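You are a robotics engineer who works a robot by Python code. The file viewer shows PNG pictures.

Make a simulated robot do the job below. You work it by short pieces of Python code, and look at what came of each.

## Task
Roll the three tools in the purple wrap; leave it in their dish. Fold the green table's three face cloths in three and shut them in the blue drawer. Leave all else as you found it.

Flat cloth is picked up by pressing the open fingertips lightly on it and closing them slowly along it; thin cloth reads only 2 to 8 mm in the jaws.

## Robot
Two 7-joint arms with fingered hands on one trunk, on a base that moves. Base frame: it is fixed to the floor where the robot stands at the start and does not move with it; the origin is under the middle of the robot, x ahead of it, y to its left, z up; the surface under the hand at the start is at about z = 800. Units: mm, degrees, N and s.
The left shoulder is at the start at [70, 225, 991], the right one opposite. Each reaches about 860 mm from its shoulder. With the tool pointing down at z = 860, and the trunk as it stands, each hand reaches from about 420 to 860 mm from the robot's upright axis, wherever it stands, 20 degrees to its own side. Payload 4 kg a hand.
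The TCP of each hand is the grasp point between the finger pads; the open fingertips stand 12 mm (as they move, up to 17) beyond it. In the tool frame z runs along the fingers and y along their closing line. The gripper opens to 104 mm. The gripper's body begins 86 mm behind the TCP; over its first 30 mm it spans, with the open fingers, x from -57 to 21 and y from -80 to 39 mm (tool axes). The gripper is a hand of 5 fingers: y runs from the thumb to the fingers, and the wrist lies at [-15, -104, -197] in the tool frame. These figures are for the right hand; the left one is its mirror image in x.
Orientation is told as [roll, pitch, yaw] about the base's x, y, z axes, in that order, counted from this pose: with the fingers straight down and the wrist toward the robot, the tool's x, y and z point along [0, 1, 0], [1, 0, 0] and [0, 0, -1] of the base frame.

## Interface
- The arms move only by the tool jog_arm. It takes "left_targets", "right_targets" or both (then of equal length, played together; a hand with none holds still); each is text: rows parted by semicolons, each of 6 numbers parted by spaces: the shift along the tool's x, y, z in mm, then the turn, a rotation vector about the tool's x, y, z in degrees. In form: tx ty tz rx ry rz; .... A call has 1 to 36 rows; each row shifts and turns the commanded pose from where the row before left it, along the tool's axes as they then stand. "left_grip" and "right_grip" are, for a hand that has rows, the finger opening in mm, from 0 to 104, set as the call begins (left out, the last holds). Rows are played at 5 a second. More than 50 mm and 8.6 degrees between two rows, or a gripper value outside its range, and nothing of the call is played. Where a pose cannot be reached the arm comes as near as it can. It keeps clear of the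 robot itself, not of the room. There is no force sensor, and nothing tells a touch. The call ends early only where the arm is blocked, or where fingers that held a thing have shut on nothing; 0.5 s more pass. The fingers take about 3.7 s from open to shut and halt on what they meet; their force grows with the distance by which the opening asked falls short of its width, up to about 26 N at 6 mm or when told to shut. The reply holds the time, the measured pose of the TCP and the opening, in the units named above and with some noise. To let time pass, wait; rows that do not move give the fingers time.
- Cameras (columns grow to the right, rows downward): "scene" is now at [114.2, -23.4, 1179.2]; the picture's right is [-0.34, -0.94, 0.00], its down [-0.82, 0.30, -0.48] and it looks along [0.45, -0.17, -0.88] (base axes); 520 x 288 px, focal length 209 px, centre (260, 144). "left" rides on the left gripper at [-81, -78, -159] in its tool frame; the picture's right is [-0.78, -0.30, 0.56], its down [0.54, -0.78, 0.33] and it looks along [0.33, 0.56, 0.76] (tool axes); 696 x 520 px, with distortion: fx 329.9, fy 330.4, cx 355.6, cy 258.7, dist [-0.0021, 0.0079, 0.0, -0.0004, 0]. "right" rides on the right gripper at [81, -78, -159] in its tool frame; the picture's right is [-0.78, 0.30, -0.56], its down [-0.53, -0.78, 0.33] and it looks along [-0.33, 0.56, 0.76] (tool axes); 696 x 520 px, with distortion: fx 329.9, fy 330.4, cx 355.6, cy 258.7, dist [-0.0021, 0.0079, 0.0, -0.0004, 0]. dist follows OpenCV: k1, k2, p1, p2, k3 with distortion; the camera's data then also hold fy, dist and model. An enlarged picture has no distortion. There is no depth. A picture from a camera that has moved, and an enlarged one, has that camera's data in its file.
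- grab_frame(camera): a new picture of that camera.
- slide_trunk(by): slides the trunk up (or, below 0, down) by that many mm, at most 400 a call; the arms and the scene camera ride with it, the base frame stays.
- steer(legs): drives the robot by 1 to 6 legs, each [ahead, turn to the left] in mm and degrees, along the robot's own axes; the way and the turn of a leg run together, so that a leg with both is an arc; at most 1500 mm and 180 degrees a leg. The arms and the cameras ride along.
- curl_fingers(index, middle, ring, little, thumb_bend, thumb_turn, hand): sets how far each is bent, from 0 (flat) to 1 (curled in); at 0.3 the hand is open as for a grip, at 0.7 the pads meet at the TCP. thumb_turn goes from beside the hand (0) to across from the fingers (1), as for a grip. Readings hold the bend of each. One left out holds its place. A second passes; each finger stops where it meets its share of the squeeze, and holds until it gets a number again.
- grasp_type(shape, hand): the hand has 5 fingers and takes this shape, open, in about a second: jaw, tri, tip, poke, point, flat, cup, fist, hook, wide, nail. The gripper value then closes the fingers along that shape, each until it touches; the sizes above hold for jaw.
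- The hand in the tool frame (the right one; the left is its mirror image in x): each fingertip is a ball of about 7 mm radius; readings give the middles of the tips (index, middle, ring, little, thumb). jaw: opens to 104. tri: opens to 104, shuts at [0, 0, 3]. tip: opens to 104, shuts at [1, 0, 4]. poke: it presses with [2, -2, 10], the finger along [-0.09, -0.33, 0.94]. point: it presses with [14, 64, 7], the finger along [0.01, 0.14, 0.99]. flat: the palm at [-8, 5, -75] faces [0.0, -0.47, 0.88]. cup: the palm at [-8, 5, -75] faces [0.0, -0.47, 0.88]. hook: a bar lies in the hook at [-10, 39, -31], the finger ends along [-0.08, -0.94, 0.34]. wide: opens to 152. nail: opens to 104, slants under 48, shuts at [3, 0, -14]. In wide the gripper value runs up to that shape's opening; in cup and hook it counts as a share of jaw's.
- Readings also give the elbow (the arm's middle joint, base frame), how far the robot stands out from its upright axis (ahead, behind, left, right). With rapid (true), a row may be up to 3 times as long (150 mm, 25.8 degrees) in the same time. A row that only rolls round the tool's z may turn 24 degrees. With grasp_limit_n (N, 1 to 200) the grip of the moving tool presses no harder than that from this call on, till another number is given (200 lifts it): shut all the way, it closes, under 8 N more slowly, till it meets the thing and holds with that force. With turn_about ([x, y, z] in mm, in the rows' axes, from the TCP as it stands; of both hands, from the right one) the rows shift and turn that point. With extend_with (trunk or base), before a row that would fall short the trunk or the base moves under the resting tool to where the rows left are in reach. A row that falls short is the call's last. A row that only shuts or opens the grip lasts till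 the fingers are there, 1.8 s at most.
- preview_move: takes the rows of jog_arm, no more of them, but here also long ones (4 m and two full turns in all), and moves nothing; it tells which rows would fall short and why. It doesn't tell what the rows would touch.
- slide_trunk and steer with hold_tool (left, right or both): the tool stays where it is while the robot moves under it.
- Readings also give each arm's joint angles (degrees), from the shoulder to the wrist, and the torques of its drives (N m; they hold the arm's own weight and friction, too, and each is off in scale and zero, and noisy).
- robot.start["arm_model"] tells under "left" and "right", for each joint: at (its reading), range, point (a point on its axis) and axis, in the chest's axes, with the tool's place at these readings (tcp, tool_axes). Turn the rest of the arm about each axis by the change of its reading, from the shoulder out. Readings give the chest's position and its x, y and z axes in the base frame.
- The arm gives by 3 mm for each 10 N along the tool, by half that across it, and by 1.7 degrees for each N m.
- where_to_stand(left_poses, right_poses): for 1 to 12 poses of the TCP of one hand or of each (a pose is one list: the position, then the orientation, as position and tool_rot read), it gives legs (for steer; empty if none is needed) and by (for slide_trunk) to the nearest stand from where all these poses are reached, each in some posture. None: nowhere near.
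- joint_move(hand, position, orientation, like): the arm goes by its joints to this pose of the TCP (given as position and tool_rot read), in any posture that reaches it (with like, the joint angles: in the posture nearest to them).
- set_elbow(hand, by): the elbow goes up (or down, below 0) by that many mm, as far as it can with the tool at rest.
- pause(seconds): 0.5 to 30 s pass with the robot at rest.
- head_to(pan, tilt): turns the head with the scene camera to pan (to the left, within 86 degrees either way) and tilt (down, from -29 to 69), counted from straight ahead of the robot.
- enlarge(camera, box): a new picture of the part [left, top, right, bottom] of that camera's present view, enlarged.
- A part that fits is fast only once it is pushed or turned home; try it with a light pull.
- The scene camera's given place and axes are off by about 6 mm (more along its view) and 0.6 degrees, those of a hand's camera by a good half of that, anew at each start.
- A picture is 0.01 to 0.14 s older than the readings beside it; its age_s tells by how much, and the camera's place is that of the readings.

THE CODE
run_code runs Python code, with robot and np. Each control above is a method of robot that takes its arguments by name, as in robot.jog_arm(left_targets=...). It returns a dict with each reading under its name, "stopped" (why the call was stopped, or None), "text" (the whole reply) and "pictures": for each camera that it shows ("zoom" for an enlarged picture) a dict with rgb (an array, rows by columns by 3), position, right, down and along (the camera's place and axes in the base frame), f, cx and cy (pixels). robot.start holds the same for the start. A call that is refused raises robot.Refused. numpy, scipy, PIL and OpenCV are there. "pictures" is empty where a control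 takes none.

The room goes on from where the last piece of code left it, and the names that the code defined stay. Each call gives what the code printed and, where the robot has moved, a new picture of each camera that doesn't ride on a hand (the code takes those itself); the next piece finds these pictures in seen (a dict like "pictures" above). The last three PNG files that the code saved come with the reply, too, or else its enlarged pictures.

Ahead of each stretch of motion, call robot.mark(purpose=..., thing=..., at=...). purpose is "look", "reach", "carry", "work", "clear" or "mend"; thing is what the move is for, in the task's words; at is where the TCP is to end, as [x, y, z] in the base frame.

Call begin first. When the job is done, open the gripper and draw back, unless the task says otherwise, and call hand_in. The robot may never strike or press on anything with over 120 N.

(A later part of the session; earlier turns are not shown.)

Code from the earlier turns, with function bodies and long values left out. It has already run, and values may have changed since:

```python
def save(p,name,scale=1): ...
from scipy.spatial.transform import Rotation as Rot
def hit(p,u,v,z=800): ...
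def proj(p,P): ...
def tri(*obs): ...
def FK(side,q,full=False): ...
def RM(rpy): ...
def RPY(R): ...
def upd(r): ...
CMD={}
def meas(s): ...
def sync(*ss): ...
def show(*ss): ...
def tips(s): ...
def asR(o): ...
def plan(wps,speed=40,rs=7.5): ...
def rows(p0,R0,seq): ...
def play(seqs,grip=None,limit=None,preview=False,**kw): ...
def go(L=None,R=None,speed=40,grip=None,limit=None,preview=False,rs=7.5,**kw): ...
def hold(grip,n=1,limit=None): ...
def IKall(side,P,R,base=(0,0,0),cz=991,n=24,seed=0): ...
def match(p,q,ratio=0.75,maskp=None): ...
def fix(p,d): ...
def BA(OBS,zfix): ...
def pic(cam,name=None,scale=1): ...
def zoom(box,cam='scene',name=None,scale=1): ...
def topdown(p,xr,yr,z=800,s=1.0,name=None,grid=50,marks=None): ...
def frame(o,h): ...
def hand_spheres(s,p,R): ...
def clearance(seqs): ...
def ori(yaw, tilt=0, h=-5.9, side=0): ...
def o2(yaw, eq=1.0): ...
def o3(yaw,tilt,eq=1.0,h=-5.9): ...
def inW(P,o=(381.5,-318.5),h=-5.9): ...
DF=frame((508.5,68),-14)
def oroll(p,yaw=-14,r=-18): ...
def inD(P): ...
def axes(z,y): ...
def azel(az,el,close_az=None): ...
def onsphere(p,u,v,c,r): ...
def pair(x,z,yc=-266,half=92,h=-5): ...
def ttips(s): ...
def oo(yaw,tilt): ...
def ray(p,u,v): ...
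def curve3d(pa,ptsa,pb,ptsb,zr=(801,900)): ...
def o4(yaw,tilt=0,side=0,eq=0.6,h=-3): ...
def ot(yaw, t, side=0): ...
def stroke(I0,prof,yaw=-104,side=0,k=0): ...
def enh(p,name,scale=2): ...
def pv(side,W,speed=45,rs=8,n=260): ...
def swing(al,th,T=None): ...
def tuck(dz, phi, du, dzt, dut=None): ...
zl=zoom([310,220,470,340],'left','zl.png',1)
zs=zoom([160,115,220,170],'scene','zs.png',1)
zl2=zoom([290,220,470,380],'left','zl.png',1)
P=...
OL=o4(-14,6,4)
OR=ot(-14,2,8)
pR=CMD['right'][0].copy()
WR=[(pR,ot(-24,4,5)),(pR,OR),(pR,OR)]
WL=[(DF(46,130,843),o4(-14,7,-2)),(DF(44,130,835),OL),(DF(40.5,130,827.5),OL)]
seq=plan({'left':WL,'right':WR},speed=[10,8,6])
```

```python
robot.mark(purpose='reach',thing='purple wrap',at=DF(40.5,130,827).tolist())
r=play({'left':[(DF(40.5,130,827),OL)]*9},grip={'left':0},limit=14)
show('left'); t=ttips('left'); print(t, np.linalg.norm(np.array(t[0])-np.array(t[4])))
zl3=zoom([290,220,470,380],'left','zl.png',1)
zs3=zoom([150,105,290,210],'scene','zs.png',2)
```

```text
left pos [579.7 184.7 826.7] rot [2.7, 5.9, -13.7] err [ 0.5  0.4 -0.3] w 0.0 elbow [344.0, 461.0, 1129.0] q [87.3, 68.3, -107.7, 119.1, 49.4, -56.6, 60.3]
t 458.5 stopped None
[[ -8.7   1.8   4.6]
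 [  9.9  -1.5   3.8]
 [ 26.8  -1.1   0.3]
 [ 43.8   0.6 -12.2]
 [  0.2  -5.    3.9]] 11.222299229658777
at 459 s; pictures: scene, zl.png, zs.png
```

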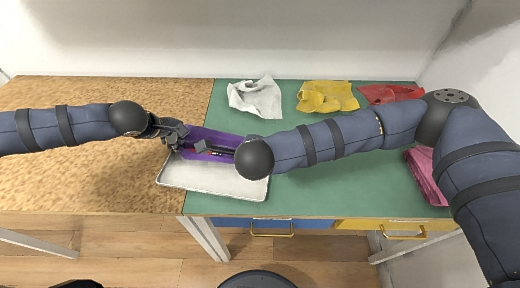

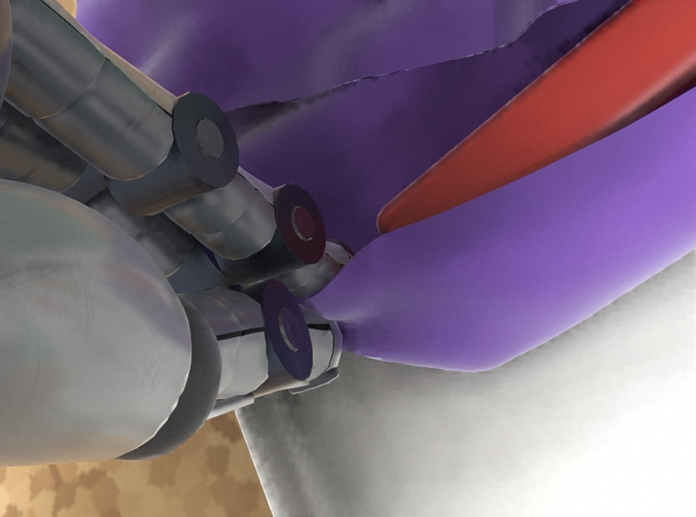

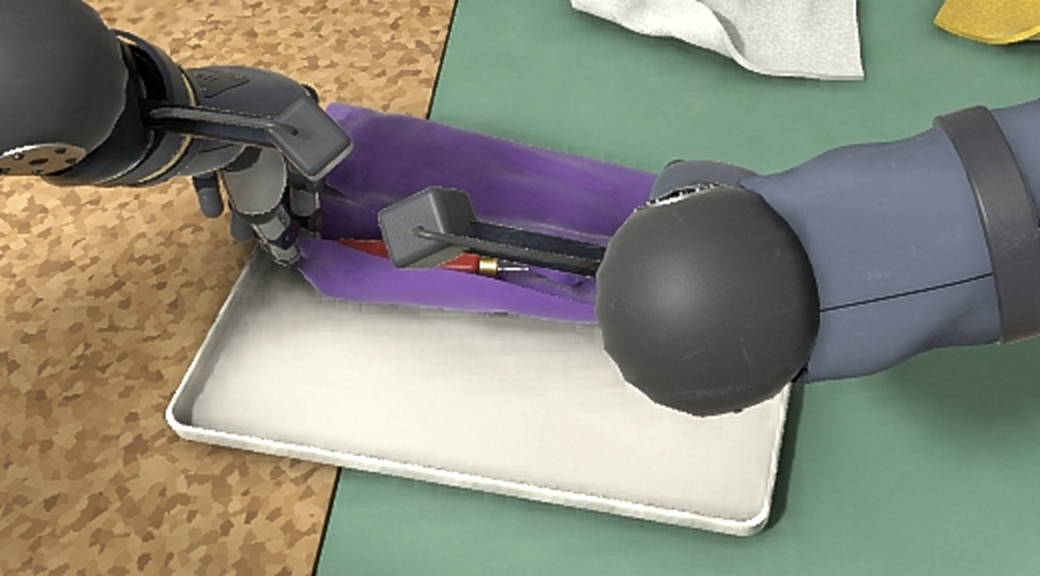

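```python
OL2=o4(-14,0,-8); OR2=ot(-14,0,8)
WL=[(DF(25,128,836),o4(-14,4,0)),(DF(-22,120,836),OL2)]
WR=[(DF(10,-95,841),OR2),(DF(-25,-103,836),OR2)]
seq=plan({'left':WL,'right':WR},speed=[10,12]); print(clearance(seq))
full=plan({'left':WL+[(DF(-118,112,836),OL2)],'right':WR+[(DF(-118,-113,836),OR2)]},speed=[10,12,15]); print(clearance(full)); play(full,preview=True)
robot.mark(purpose='work',thing='purple wrap',at=DF(-22,120,836).tolist())
play(seq)
show('left','right')
for s in ('left','right'):
    t=np.array(ttips(s)); print(s,np.linalg.norm(t[0]-t[4]).round(1))
pl=pic('left','l.png',1); pr=pic('right','r.png',1)
zs3=zoom([150,105,290,210],'scene','zs.png',2)
```

```text
[24, 26, 29, 33, 37, 42]
[24, 26, 29, 32, 36, 41, 42, 42, 43, 43, 43, 43, 44]
13 rows: left hand would fall short: row 12, 13 (row 12: joint 4 at its end (1 is at the shoulder); short by 9.0 mm and 0.0 degrees; the last pose is in reach with the trunk moved by 50.0 mm; with extend_with the robot looks for a place from which the rows are in reach)
left fingertips at the last pose, as now bent (base frame): [[421.0, 196.0, 833.0], [423.0, 215.0, 830.0], [427.0, 232.0, 832.0], [433.0, 248.0, 842.0], [417.0, 206.0, 831.0]]
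right fingertips at the last pose, as now bent (base frame): [[371.0, -8.0, 833.0], [365.0, -24.0, 830.0], [359.0, -41.0, 832.0], [357.0, -57.0, 843.0], [358.0, -12.0, 832.0]]
left pos [517.  190.3 835.6] rot [-7.9, -1.9, -13.8] err [ 0.8  0.5 -0.4] w 0.0 elbow [259.0, 503.0, 1127.9] q [81.4, 84.7, -107.3, 132.7, 37.5, -43.5, 68.3]
right pos [459.4 -26.3 835.9] rot [7.6, -0.1, -13.9] err [ 0.1 -0.4 -0.1] w 0.0 elbow [399.0, -341.0, 1091.0] q [82.2, 9.1, -105.5, 119.5, -141.0, 92.1, -57.4]
t 460.3 stopped None
left 11.2
right 11.8
at 460 s; pictures: scene, l.png, r.png, zs.png
```

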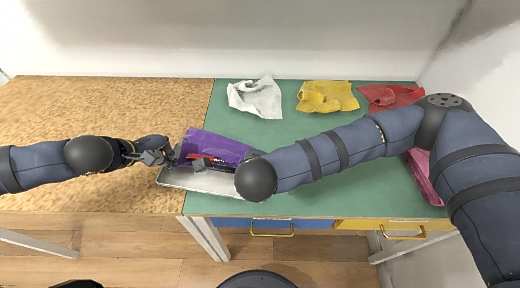

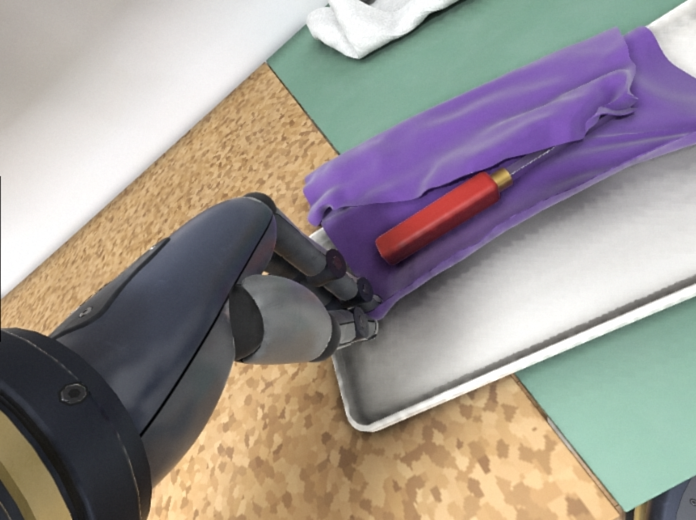

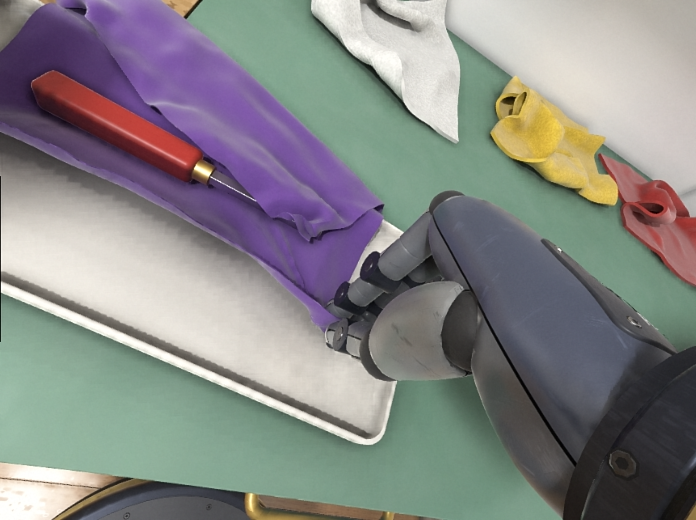

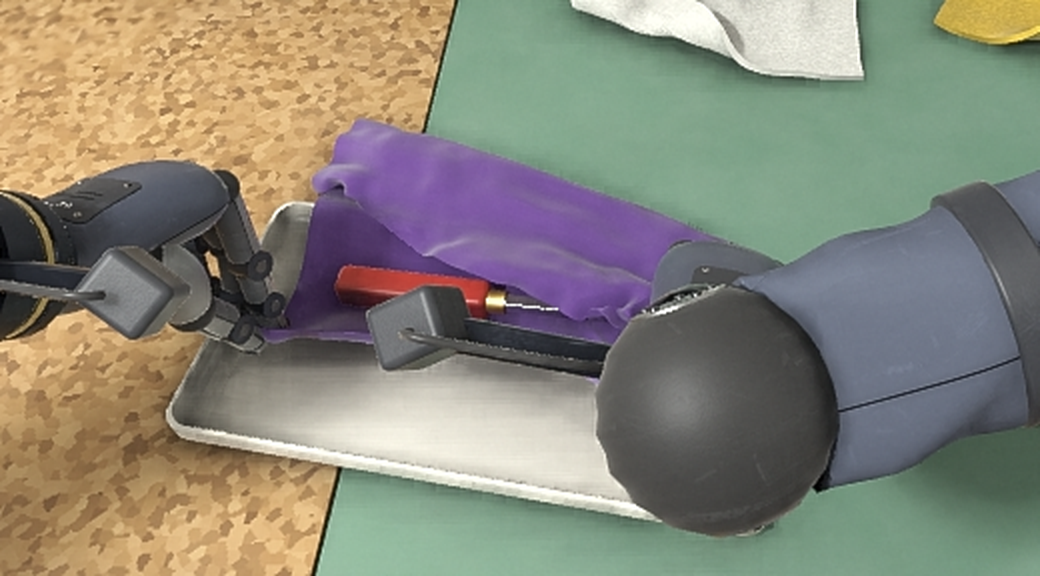

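```python
robot.mark(purpose='work',thing='purple wrap',at=DF(-62,117,836).tolist())
go(L=[(DF(-62,117,836),OL2)],R=[(DF(-64,-108,836),OR2)],speed=8)
show('left','right')
for s in ('left','right'):
    t=np.array(ttips(s)); print(s,np.linalg.norm(t[0]-t[4]).round(1))
pl=pic('left','l.png',1); pr=pic('right','r.png',1)
zs3=zoom([150,105,290,210],'scene','zs.png',2)
```

```text
left pos [477.3 196.6 835.6] rot [-7.9, -2.0, -13.8] err [ 0.7  0.1 -0.4] w 0.0 elbow [226.0, 512.0, 1132.0] q [78.7, 90.5, -108.0, 139.2, 32.3, -43.8, 70.3]
right pos [419.8 -21.4 836. ] rot [7.6, -0.1, -13.9] err [-0.5 -0.1  0. ] w 0.0 elbow [401.0, -328.0, 1083.0] q [80.9, 6.7, -106.5, 124.7, -141.7, 97.8, -51.8]
t 462.0 stopped None
left 11.2
right 11.8
at 462 s; pictures: scene, l.png, r.png, zs.png
```

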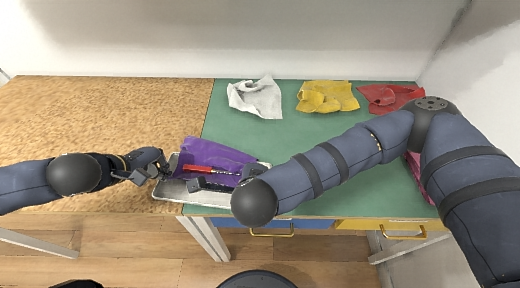

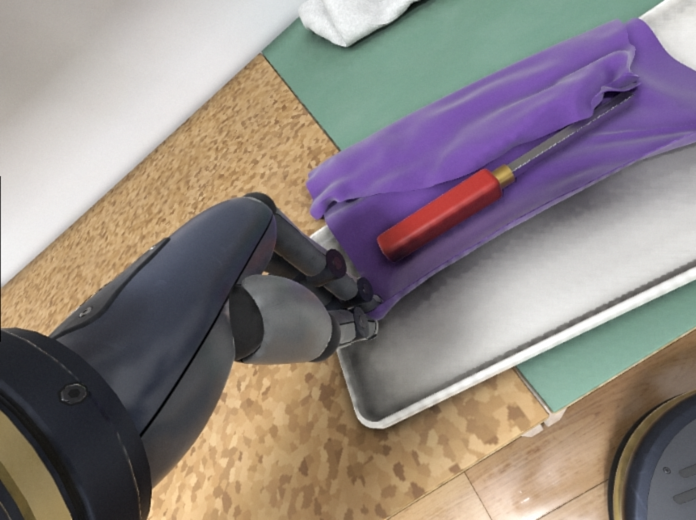

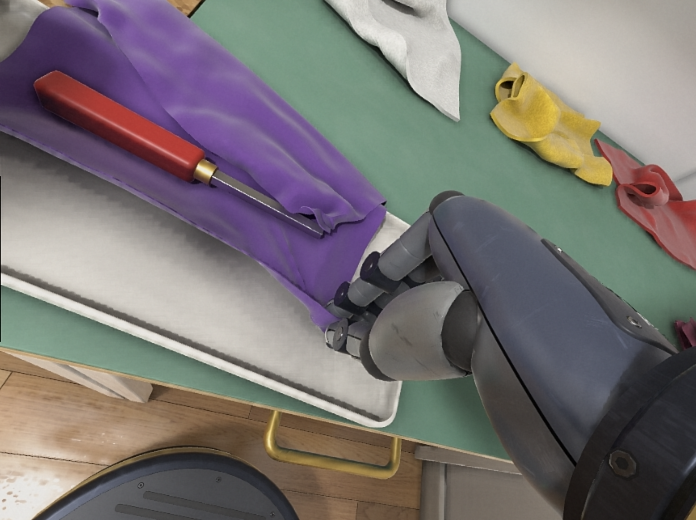

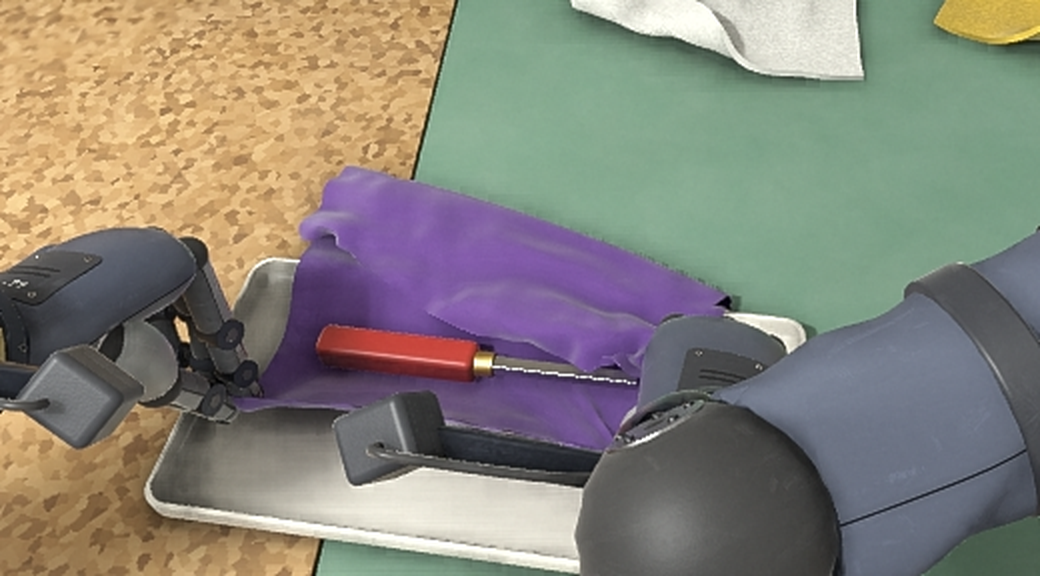

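```python
ps=zoom([140,120,290,220],'scene','zs.png',2)
for n,p,u,v in [('NL',zs3,145/2,497/2),('NL2',zs3,160/2,514/2),('FL',zs3,262/2,259/2),('FR',zs3,795/2,317/2),('NLleft',pl,368,427),('NRright',pr,385,426),('nearedge r',pr,0,275),('nearedge l',pl,696,283)]:
    P=hit(p,u,v,817); print(n,np.round(P,0),np.round(inD(P),0))
print('red butt',tri((pl,385,250),(pr,45,92)),'neck',tri((pl,492,184),(pr,197,168)),'tip',tri((pl,634,92),(pr,324,233)))
for o in [((pl,385,250),(pr,45,92)),((pl,492,184),(pr,197,168)),((pl,634,92),(pr,324,233))]: print(np.round(inD(tri(*o)[0]),0))
print([np.round(inD(t),1) for t in tips('left')]); print([np.round(inD(t),1) for t in tips('right')])
```

```text
NL [433. 233. 817.] [-113.  142.  817.]
NL2 [424. 223. 817.] [-119.  130.  817.]
FL [574. 203. 817.] [ 31. 147. 817.]
FR [516. -91. 817.] [  46. -153.  817.]
NLleft [431. 231. 817.] [-114.  139.  817.]
NRright [370. -61. 817.] [-103. -158.  817.]
nearedge r [410. 129. 817.] [-111.   36.  817.]
nearedge l [393.  68. 817.] [-113.  -28.  817.]
red butt (array([515. , 160.4, 813.3]), [2.0, 2.0]) neck (array([501.6,  79.3, 811.6]), [0.5, 0.5]) tip (array([481.5,  -6.4, 819.2]), [0.6, 0.6])
[-16.  91. 813.]
[ -9.   9. 812.]
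[ -8. -79. 819.]
[array([-59.4, 108. , 832.3]), array([-62.8, 126.5, 830.4]), array([-62.4, 143.8, 831.6]), array([-61.2, 162.3, 841.7]), array([-66.2, 116.8, 831.5])]
[array([ -61.9, -101.7,  832.9]), array([ -62.7, -118.4,  829.1]), array([ -63.9, -136.1,  831.9]), array([ -62. , -152.4,  842.9]), array([ -71.6, -108.5,  831.4])]
at 462 s; pictures: zs.png
```

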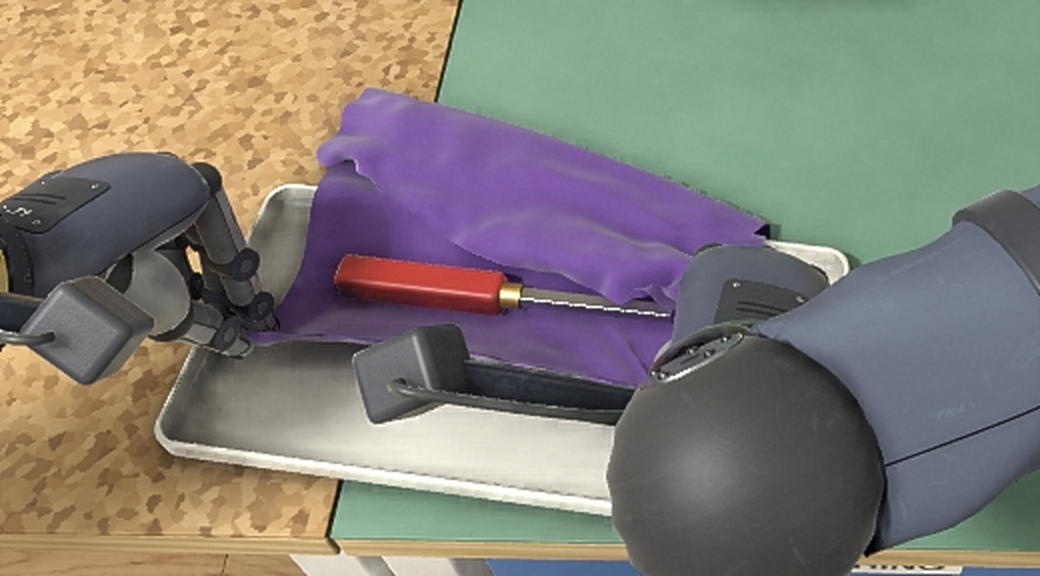

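```python
OL3=o4(-14,0,-1); OR3=ot(-14,0,3)
WL=[(DF(-60,106,826),OL3),(DF(-59,105,812.8),OL3)]
WR=[(DF(-62,-113,826),OR3),(DF(-61,-114,812.8),OR3)]
seq=plan({'left':WL,'right':WR},speed=[8,6]); print(clearance(seq))
robot.mark(purpose='mend',thing='dish',at=DF(-18,112,813).tolist())
play(seq)
show('left','right')
print([np.round(inD(t),1) for t in tips('left')]); print([np.round(inD(t),1) for t in tips('right')])
```

```text
[25, 8, 4, 4, 4]
left pos [476.5 184.1 816.6] rot [-0.9, -1.0, -14.0] err [-0.2 -0.1  3.8] w 0.0 elbow [273.0, 498.0, 1123.0] q [81.1, 81.8, -114.1, 139.7, 23.7, -54.7, 77.5]
right pos [421.1 -27.7 817.1] rot [2.8, -0.2, -13.9] err [-0.6  0.2  4.3] w 0.0 elbow [403.0, -317.0, 1079.0] q [80.3, 4.7, -108.7, 121.2, -140.4, 98.5, -53.8]
t 463.7 stopped None
[array([-57.3,  96.1, 812.2]), array([-60.6, 114.8, 812.6]), array([-60.3, 131.7, 815.9]), array([-58.8, 148.9, 828.1]), array([-63.8, 106. , 812.5])]
[array([ -59.2, -107.8,  813.5]), array([ -61. , -125. ,  812.3]), array([ -61.1, -142.1,  815.3]), array([ -59.2, -157.5,  827.7]), array([ -68.7, -114.4,  813.3])]
at 464 s; pictures: scene
```

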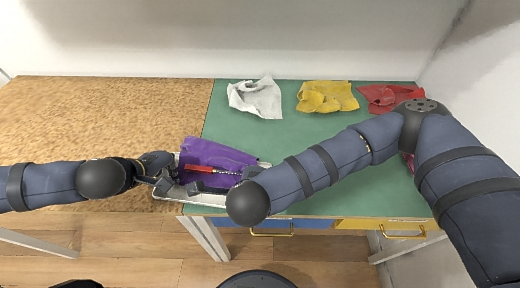

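```python
WL=[(DF(-58,105,815.3),OL3),(DF(-17,112,815.3),OL3)]
WR=[(DF(-60,-114,815.6),OR3),(DF(-26,-108,815.6),OR3)]
seq=plan({'left':WL,'right':WR},speed=[3,7]); print(clearance(seq))
play(seq)
show('left','right')
ps=zoom([140,105,290,205],'scene','zs.png',2)
pl=pic('left','l.png',1); pr=pic('right','r.png',1)
```

```text
[4, 4, 4, 4, 4, 5, 5]
left pos [518.9 180.2 816.8] rot [-1.0, -0.7, -14.0] err [-0.2 -0.6  1.5] w 0.0 elbow [298.0, 487.0, 1122.0] q [82.7, 77.3, -111.4, 132.6, 30.4, -52.6, 74.0]
right pos [456.1 -30.4 817.3] rot [2.6, 0.1, -13.9] err [-1.   0.1  1.7] w 0.0 elbow [403.0, -325.0, 1088.0] q [81.9, 6.2, -107.9, 116.4, -139.2, 93.5, -58.6]
t 465.5 stopped None
at 466 s; pictures: scene, zs.png, l.png, r.png
```

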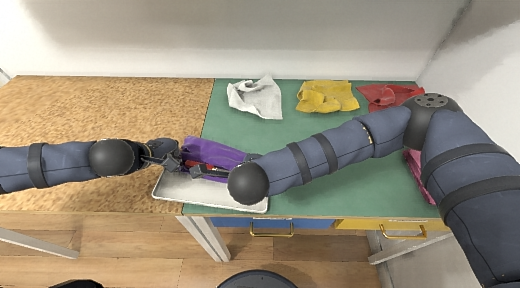

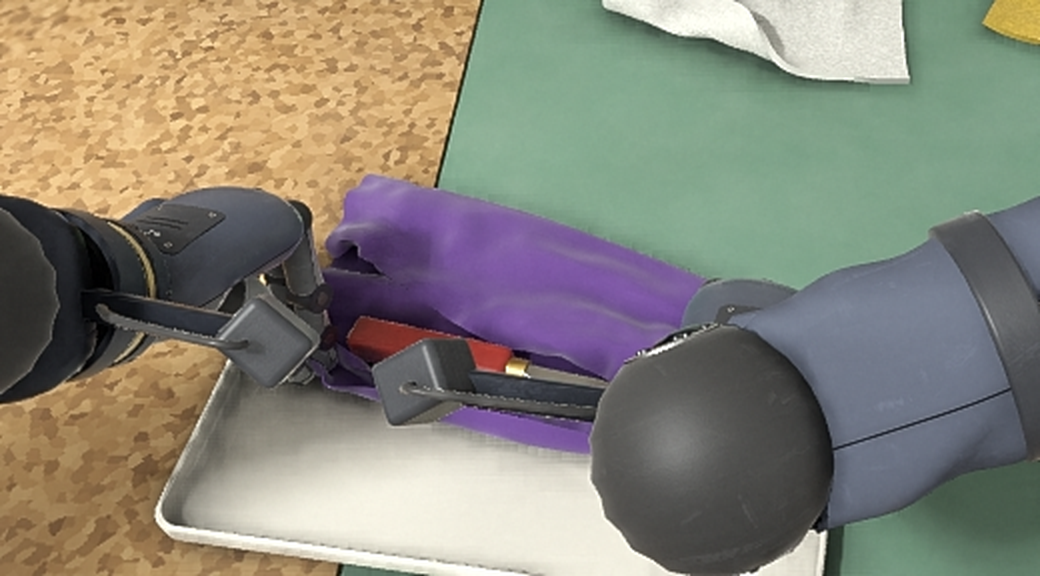

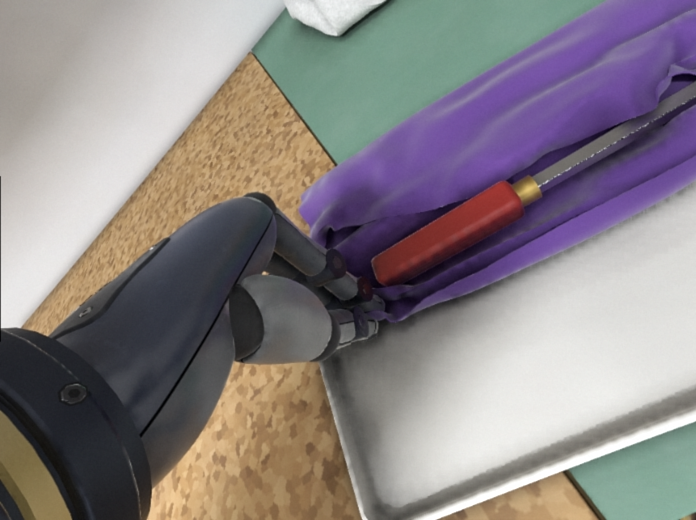

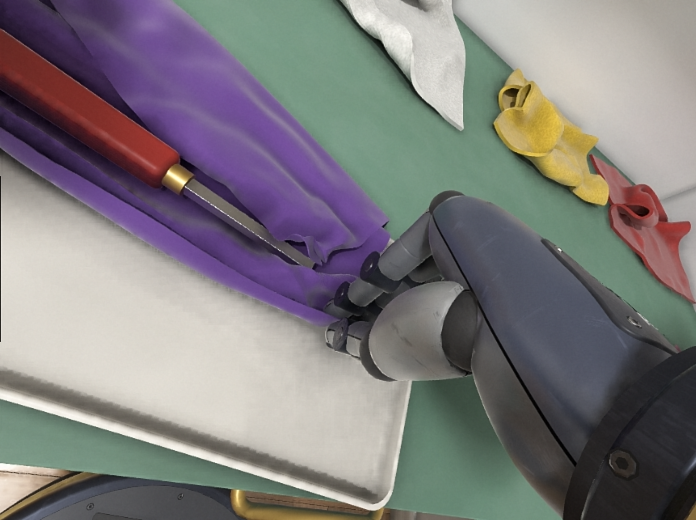

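```python
OR4=ot(-8,0,18)
robot.mark(purpose='work',thing='purple wrap',at=DF(-56,116,834).tolist())
seq=plan({'left':[(DF(-24,113,828),o4(-14,0,-4)),(DF(-56,116,834),OL2)],'right':[(DF(-32,-109,829),ot(-12,0,9)),(DF(-58,-109,838),OR4)]},speed=[8,12]); print(clearance(seq))
play(seq)
robot.mark(purpose='clear',thing='purple wrap',at=DF(10,135,875).tolist())
hold({'left':26},3)
seq=plan({'left':[(DF(-54,130,852),OL2),(DF(10,135,878),OL2)]},speed=[15,30]); print(clearance(seq))
play(seq)
show('left','right')
zs4=zoom([150,110,270,200],'scene','zs.png',2)
pl=pic('left','l.png',2); pr=pic('right','r.png',1)
```

```text
[20, 35, 51, 67, 83]
[93, 97, 104, 116]
left pos [551.8 197.6 876.9] rot [-7.8, -2.2, -13.7] err [ 0.9  1.  -1.1] w 26.1 elbow [264.0, 502.0, 1133.0] q [86.5, 84.0, -102.1, 128.6, 52.0, -46.2, 57.6]
right pos [425.1 -23.5 838.3] rot [17.6, 0.1, -8.0] err [-0.8  0.2  0.3] w 0.0 elbow [385.0, -378.0, 1082.0] q [80.5, 15.9, -108.2, 129.5, -151.0, 84.8, -53.1]
t 470.5 stopped None
at 471 s; pictures: scene, zs.png, l.png, r.png
```

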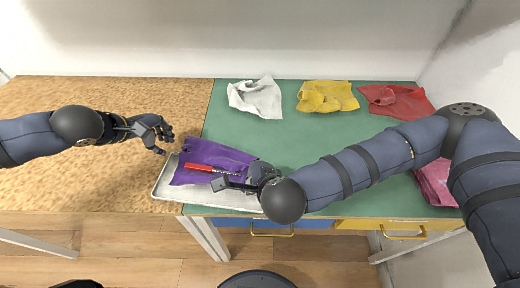

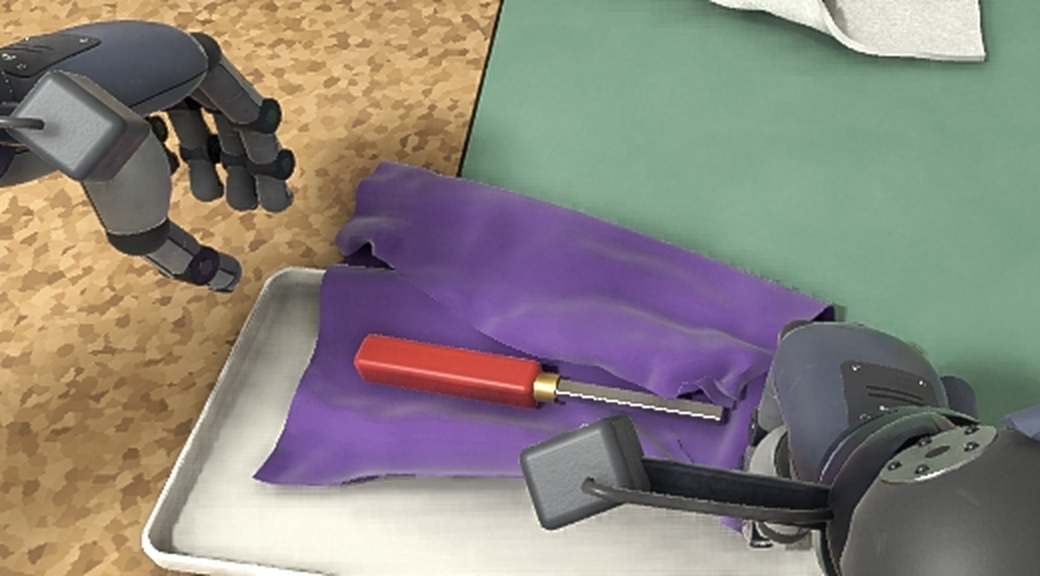

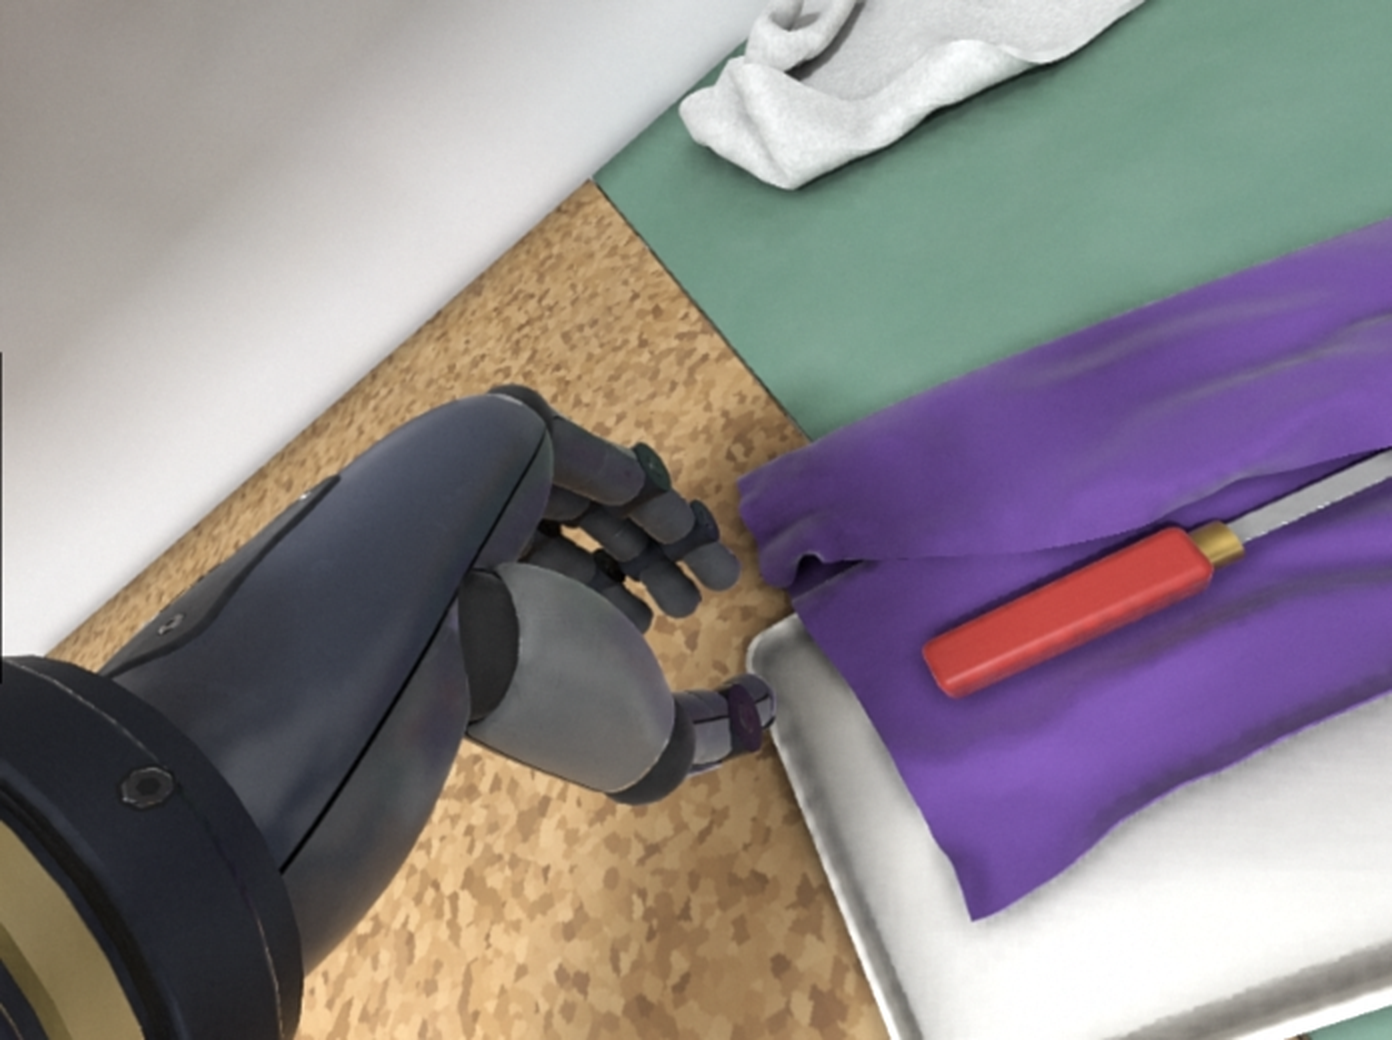

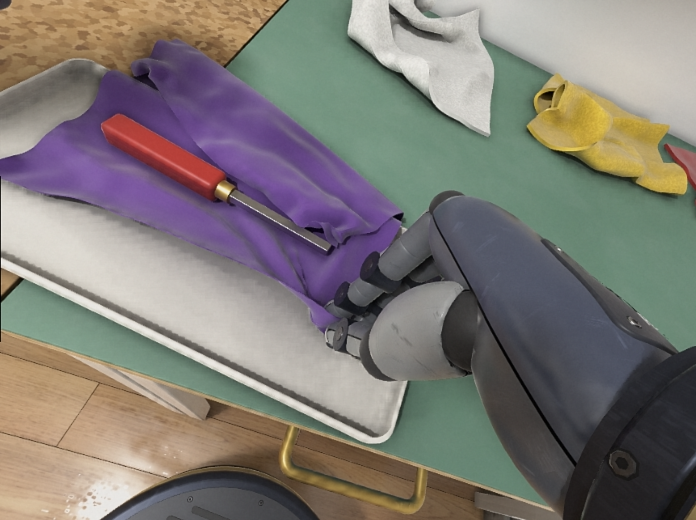

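```python
zl=zoom([350,220,490,325],'left','zl.png',1)
zr=zoom([110,25,240,125],'right','zr.png',1)
zs=zoom([175,128,225,158],'scene','zs.png',1)
print(zl['rgb'].shape,zr['rgb'].shape,zs['rgb'].shape)
```

```text
(517, 696, 3) (517, 696, 3) (288, 520, 3)
at 471 s; pictures: zl.png, zr.png, zs.png
```

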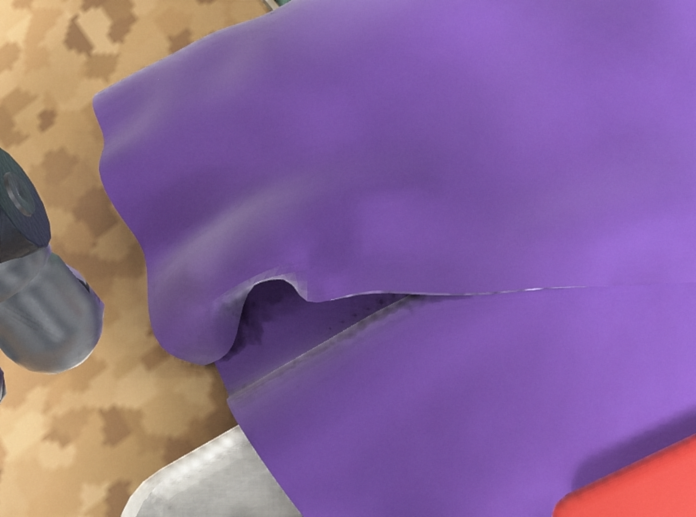

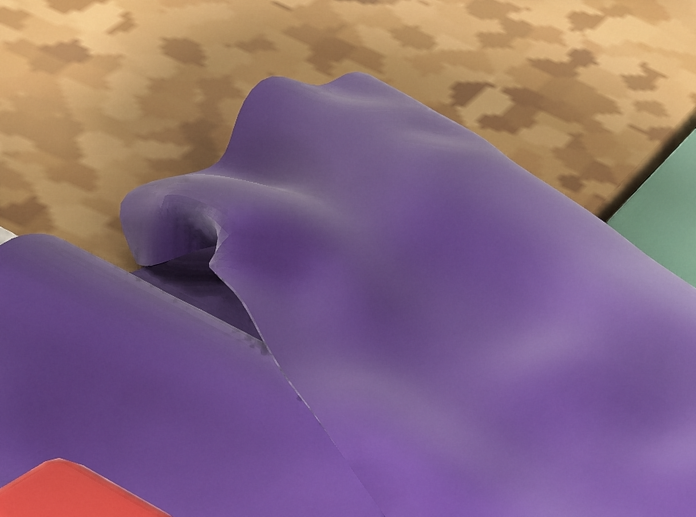

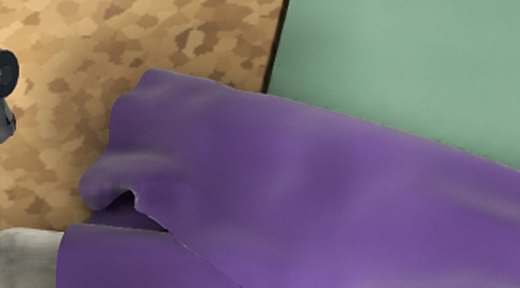

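```python
def T(n,*o):
    X,e=tri(*o); print(n,X,e,np.round(inD(X),1)); return X
T('arch top',(zl,285,279),(zr,217,228),(zs,133,190))
T('arch right foot',(zl,308,301),(zr,210,263),(zs,135,208))
T('left tip',(zl,205,364),(zr,140,264),(zs,95,209))
T('edge on rim',(zl,415,295),(zr,268,352),(zs,168,231))
T('rim left',(zl,228,400),(zr,25,235),(zs,66,225))
T('far-left crease',(zl,94,100),(zr,355,73),(zs,148,70))
T('bump2',(zl,100,170),(zr,275,77),(zs,115,98))
T('ridge',(zl,260,215),(zr,290,195),(zs,150,163))
T('ridge left',(zl,170,290),(zr,140,187),(zs,92,172))
```

```text
arch top [585.4 161.9 819. ] [0.4, 0.4, 0.8] [ 51.9 109.7 819. ]
arch right foot [581.2 161.4 815.8] [0.3, 0.3, 0.5] [ 47.9 108.2 815.8]
left tip [594.1 181.4 799.5] [0.2, 0.0, 0.2] [ 55.6 130.7 799.5]
edge on rim [571.3 149.1 813.8] [0.9, 1.3, 1.9] [ 41.3  93.9 813.8]
rim left [574.8 182.1 816.4] [2.2, 2.2, 0.8] [ 36.7 126.8 816.4]
far-left crease [642.4 167.2 813.1] [0.6, 0.9, 0.4] [105.9 128.6 813.1]
bump2 [627.7 174.1 816.3] [0.6, 0.7, 1.2] [ 90.  131.8 816.3]
ridge [597.7 157.9 818.6] [0.3, 1.0, 0.9] [ 64.8 108.8 818.6]
ridge left [599.2 179.  812.3] [2.6, 2.7, 0.7] [ 61.2 129.6 812.3]
at 471 s; pictures: none, as the robot has not moved
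```

```python
def oax(z,y,head=0):
    Rz=Rot.from_euler('z',head,degrees=True).as_matrix()
    z=np.array(z,float); z/=np.linalg.norm(z); y=np.array(y,float); y-=z*(y@z); y/=np.linalg.norm(y)
    return Rz@np.stack([np.cross(y,z),y,z],1)
sn=lambda a: np.sin(np.radians(a)); cs=lambda a: np.cos(np.radians(a))
OH=oax((sn(22),-sn(3),-cs(22)),(0,-1,0),-14)
print(RPY(OH))
W=[(DF(48,122,858),OH),(DF(56,120.5,836),OH)]
seq=plan({'left':W},speed=[30,12],rs=8); print(clearance(seq)); pv('left',W+[(DF(60,120,816),OH)])
```

```text
[  22.    -2.8 -105.1]
[116, 119, 125, 133, 143, 155, 168, 182, 187, 182, 178, 175, 175, 174]
13 every row is in reach
at 471 s; pictures: scene
```

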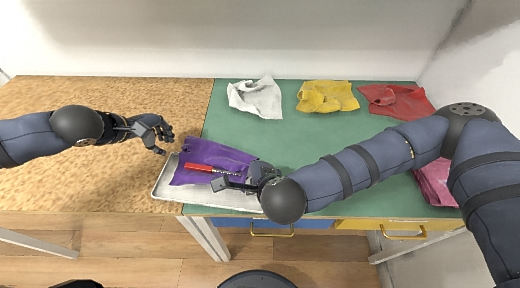

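```python
robot.mark(purpose='reach',thing='purple wrap',at=DF(60,120,816).tolist())
play(seq,grip={'left':29})
show('left'); print([np.round(inD(t),1) for t in tips('left')])
zl5=zoom([290,220,470,380],'left','zl.png',1)
zr5=zoom([90,0,260,130],'right','zr.png',1)
```

```text
left pos [592.8 171.8 836.3] rot [22.0, -2.9, -105.0] err [0.8 0.4 0.3] w 28.3 elbow [328.0, 471.0, 1121.0] q [81.8, 71.5, -101.8, 101.0, 125.6, -42.1, -96.3]
t 474.4 stopped None
[array([ 52.4, 100. , 831.7]), array([ 67.8,  99.6, 838.2]), array([ 81.9,  99.2, 846.8]), array([ 91. ,  96.9, 865.1]), array([ 58.1, 142.7, 831.9])]
at 474 s; pictures: scene, zl.png, zr.png
```

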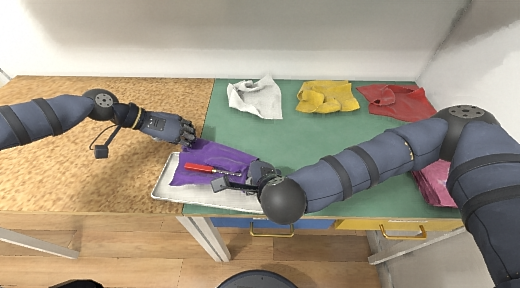

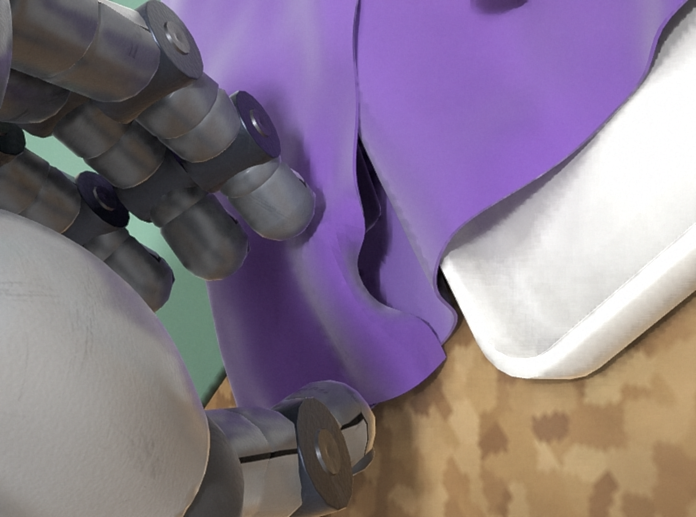

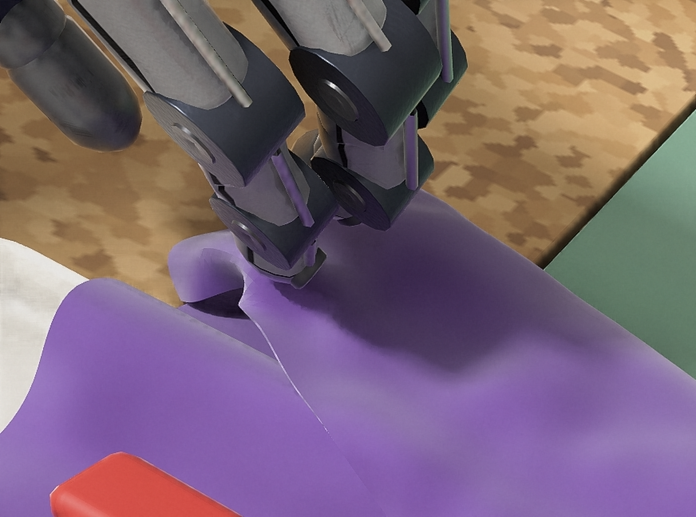

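```python
go(L=[(DF(59.5,119.5,815.5),OH)],speed=8)
show('left'); print([np.round(inD(t),1) for t in tips('left')])
zl5=zoom([290,220,470,380],'left','zl0.png',1)
hold({'left':0},9,14)
show('left'); t=np.array(ttips('left')); print(np.linalg.norm(t[0]-t[4]).round(1))
zl6=zoom([290,220,470,380],'left','zl.png',1)
zr6=zoom([90,0,260,130],'right','zr.png',1)
```

```text
left pos [593.6 167.2 829.5] rot [22.5, -3.9, -105.1] err [-1.5 -2.4 14. ] w 29.0 elbow [332.0, 468.0, 1115.0] q [79.5, 70.5, -100.7, 99.5, 127.4, -41.2, -98.8]
t 475.5 stopped None
[array([ 54.8,  99.3, 826.7]), array([ 69.7,  95.3, 831.8]), array([ 83.7,  95.1, 840.6]), array([ 92.5,  93.1, 859. ]), array([ 60. , 138.3, 824.8])]
left pos [595.8 169.6 815.8] rot [22.0, -2.9, -105.0] err [0.7 0.  0.3] w 0.0 elbow [335.0, 466.0, 1113.0] q [78.8, 69.8, -101.6, 98.9, 126.3, -40.3, -98.7]
t 479.4 stopped None
8.3
at 479 s; pictures: scene, zl0.png, zl.png, zr.png
```

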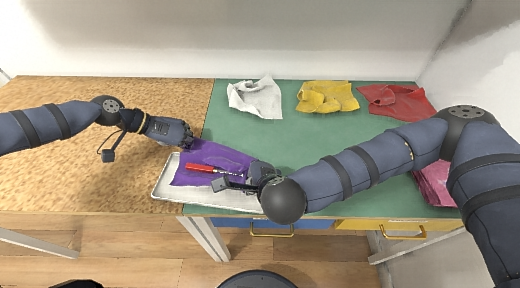

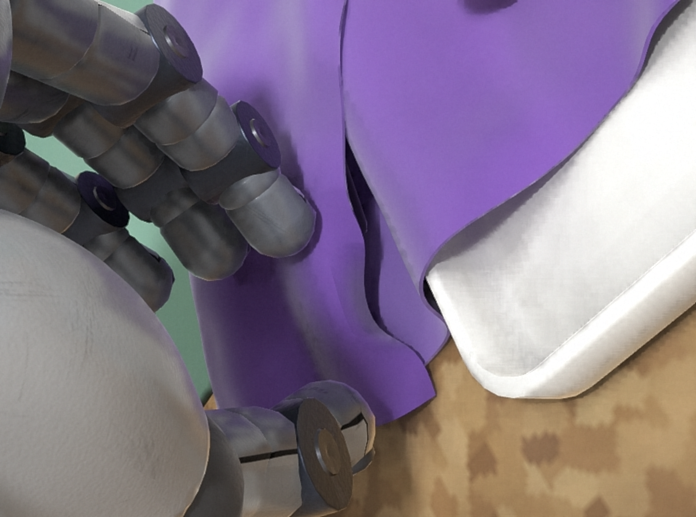

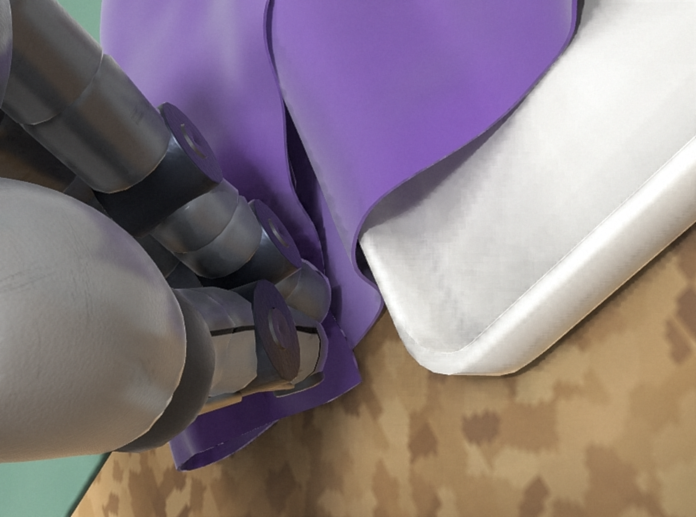

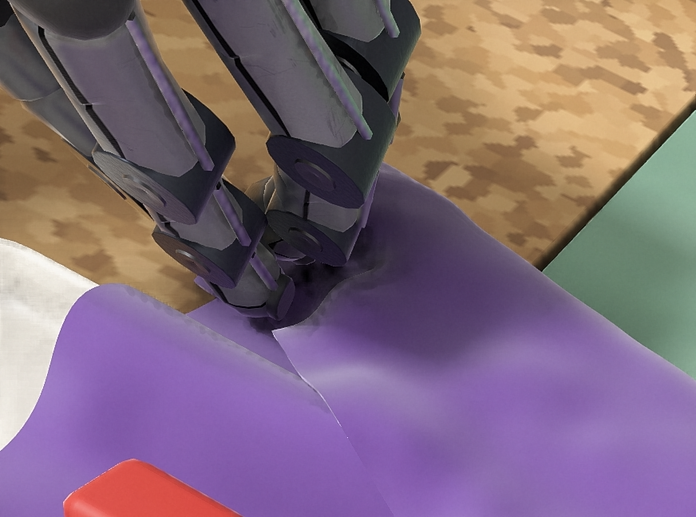

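```python
robot.mark(purpose='mend',thing='purple wrap',at=DF(56,124,850).tolist())
go(L=[(DF(56,124,850),OH)],speed=14)
show('left')
zl6=zoom([270,160,490,380],'left','zl.png',1)
zr6=zoom([90,10,400,260],'right','zr.png',2)
zs6=zoom([170,125,270,185],'scene','zs.png',2)
```

```text
left pos [593.5 175.6 849.9] rot [22.0, -2.9, -105.0] err [ 0.7  0.8 -0.1] w 0.0 elbow [323.0, 474.0, 1123.0] q [82.0, 72.5, -99.7, 101.5, 124.9, -44.3, -94.9]
t 480.5 stopped None
at 481 s; pictures: scene, zl.png, zr.png, zs.png
```

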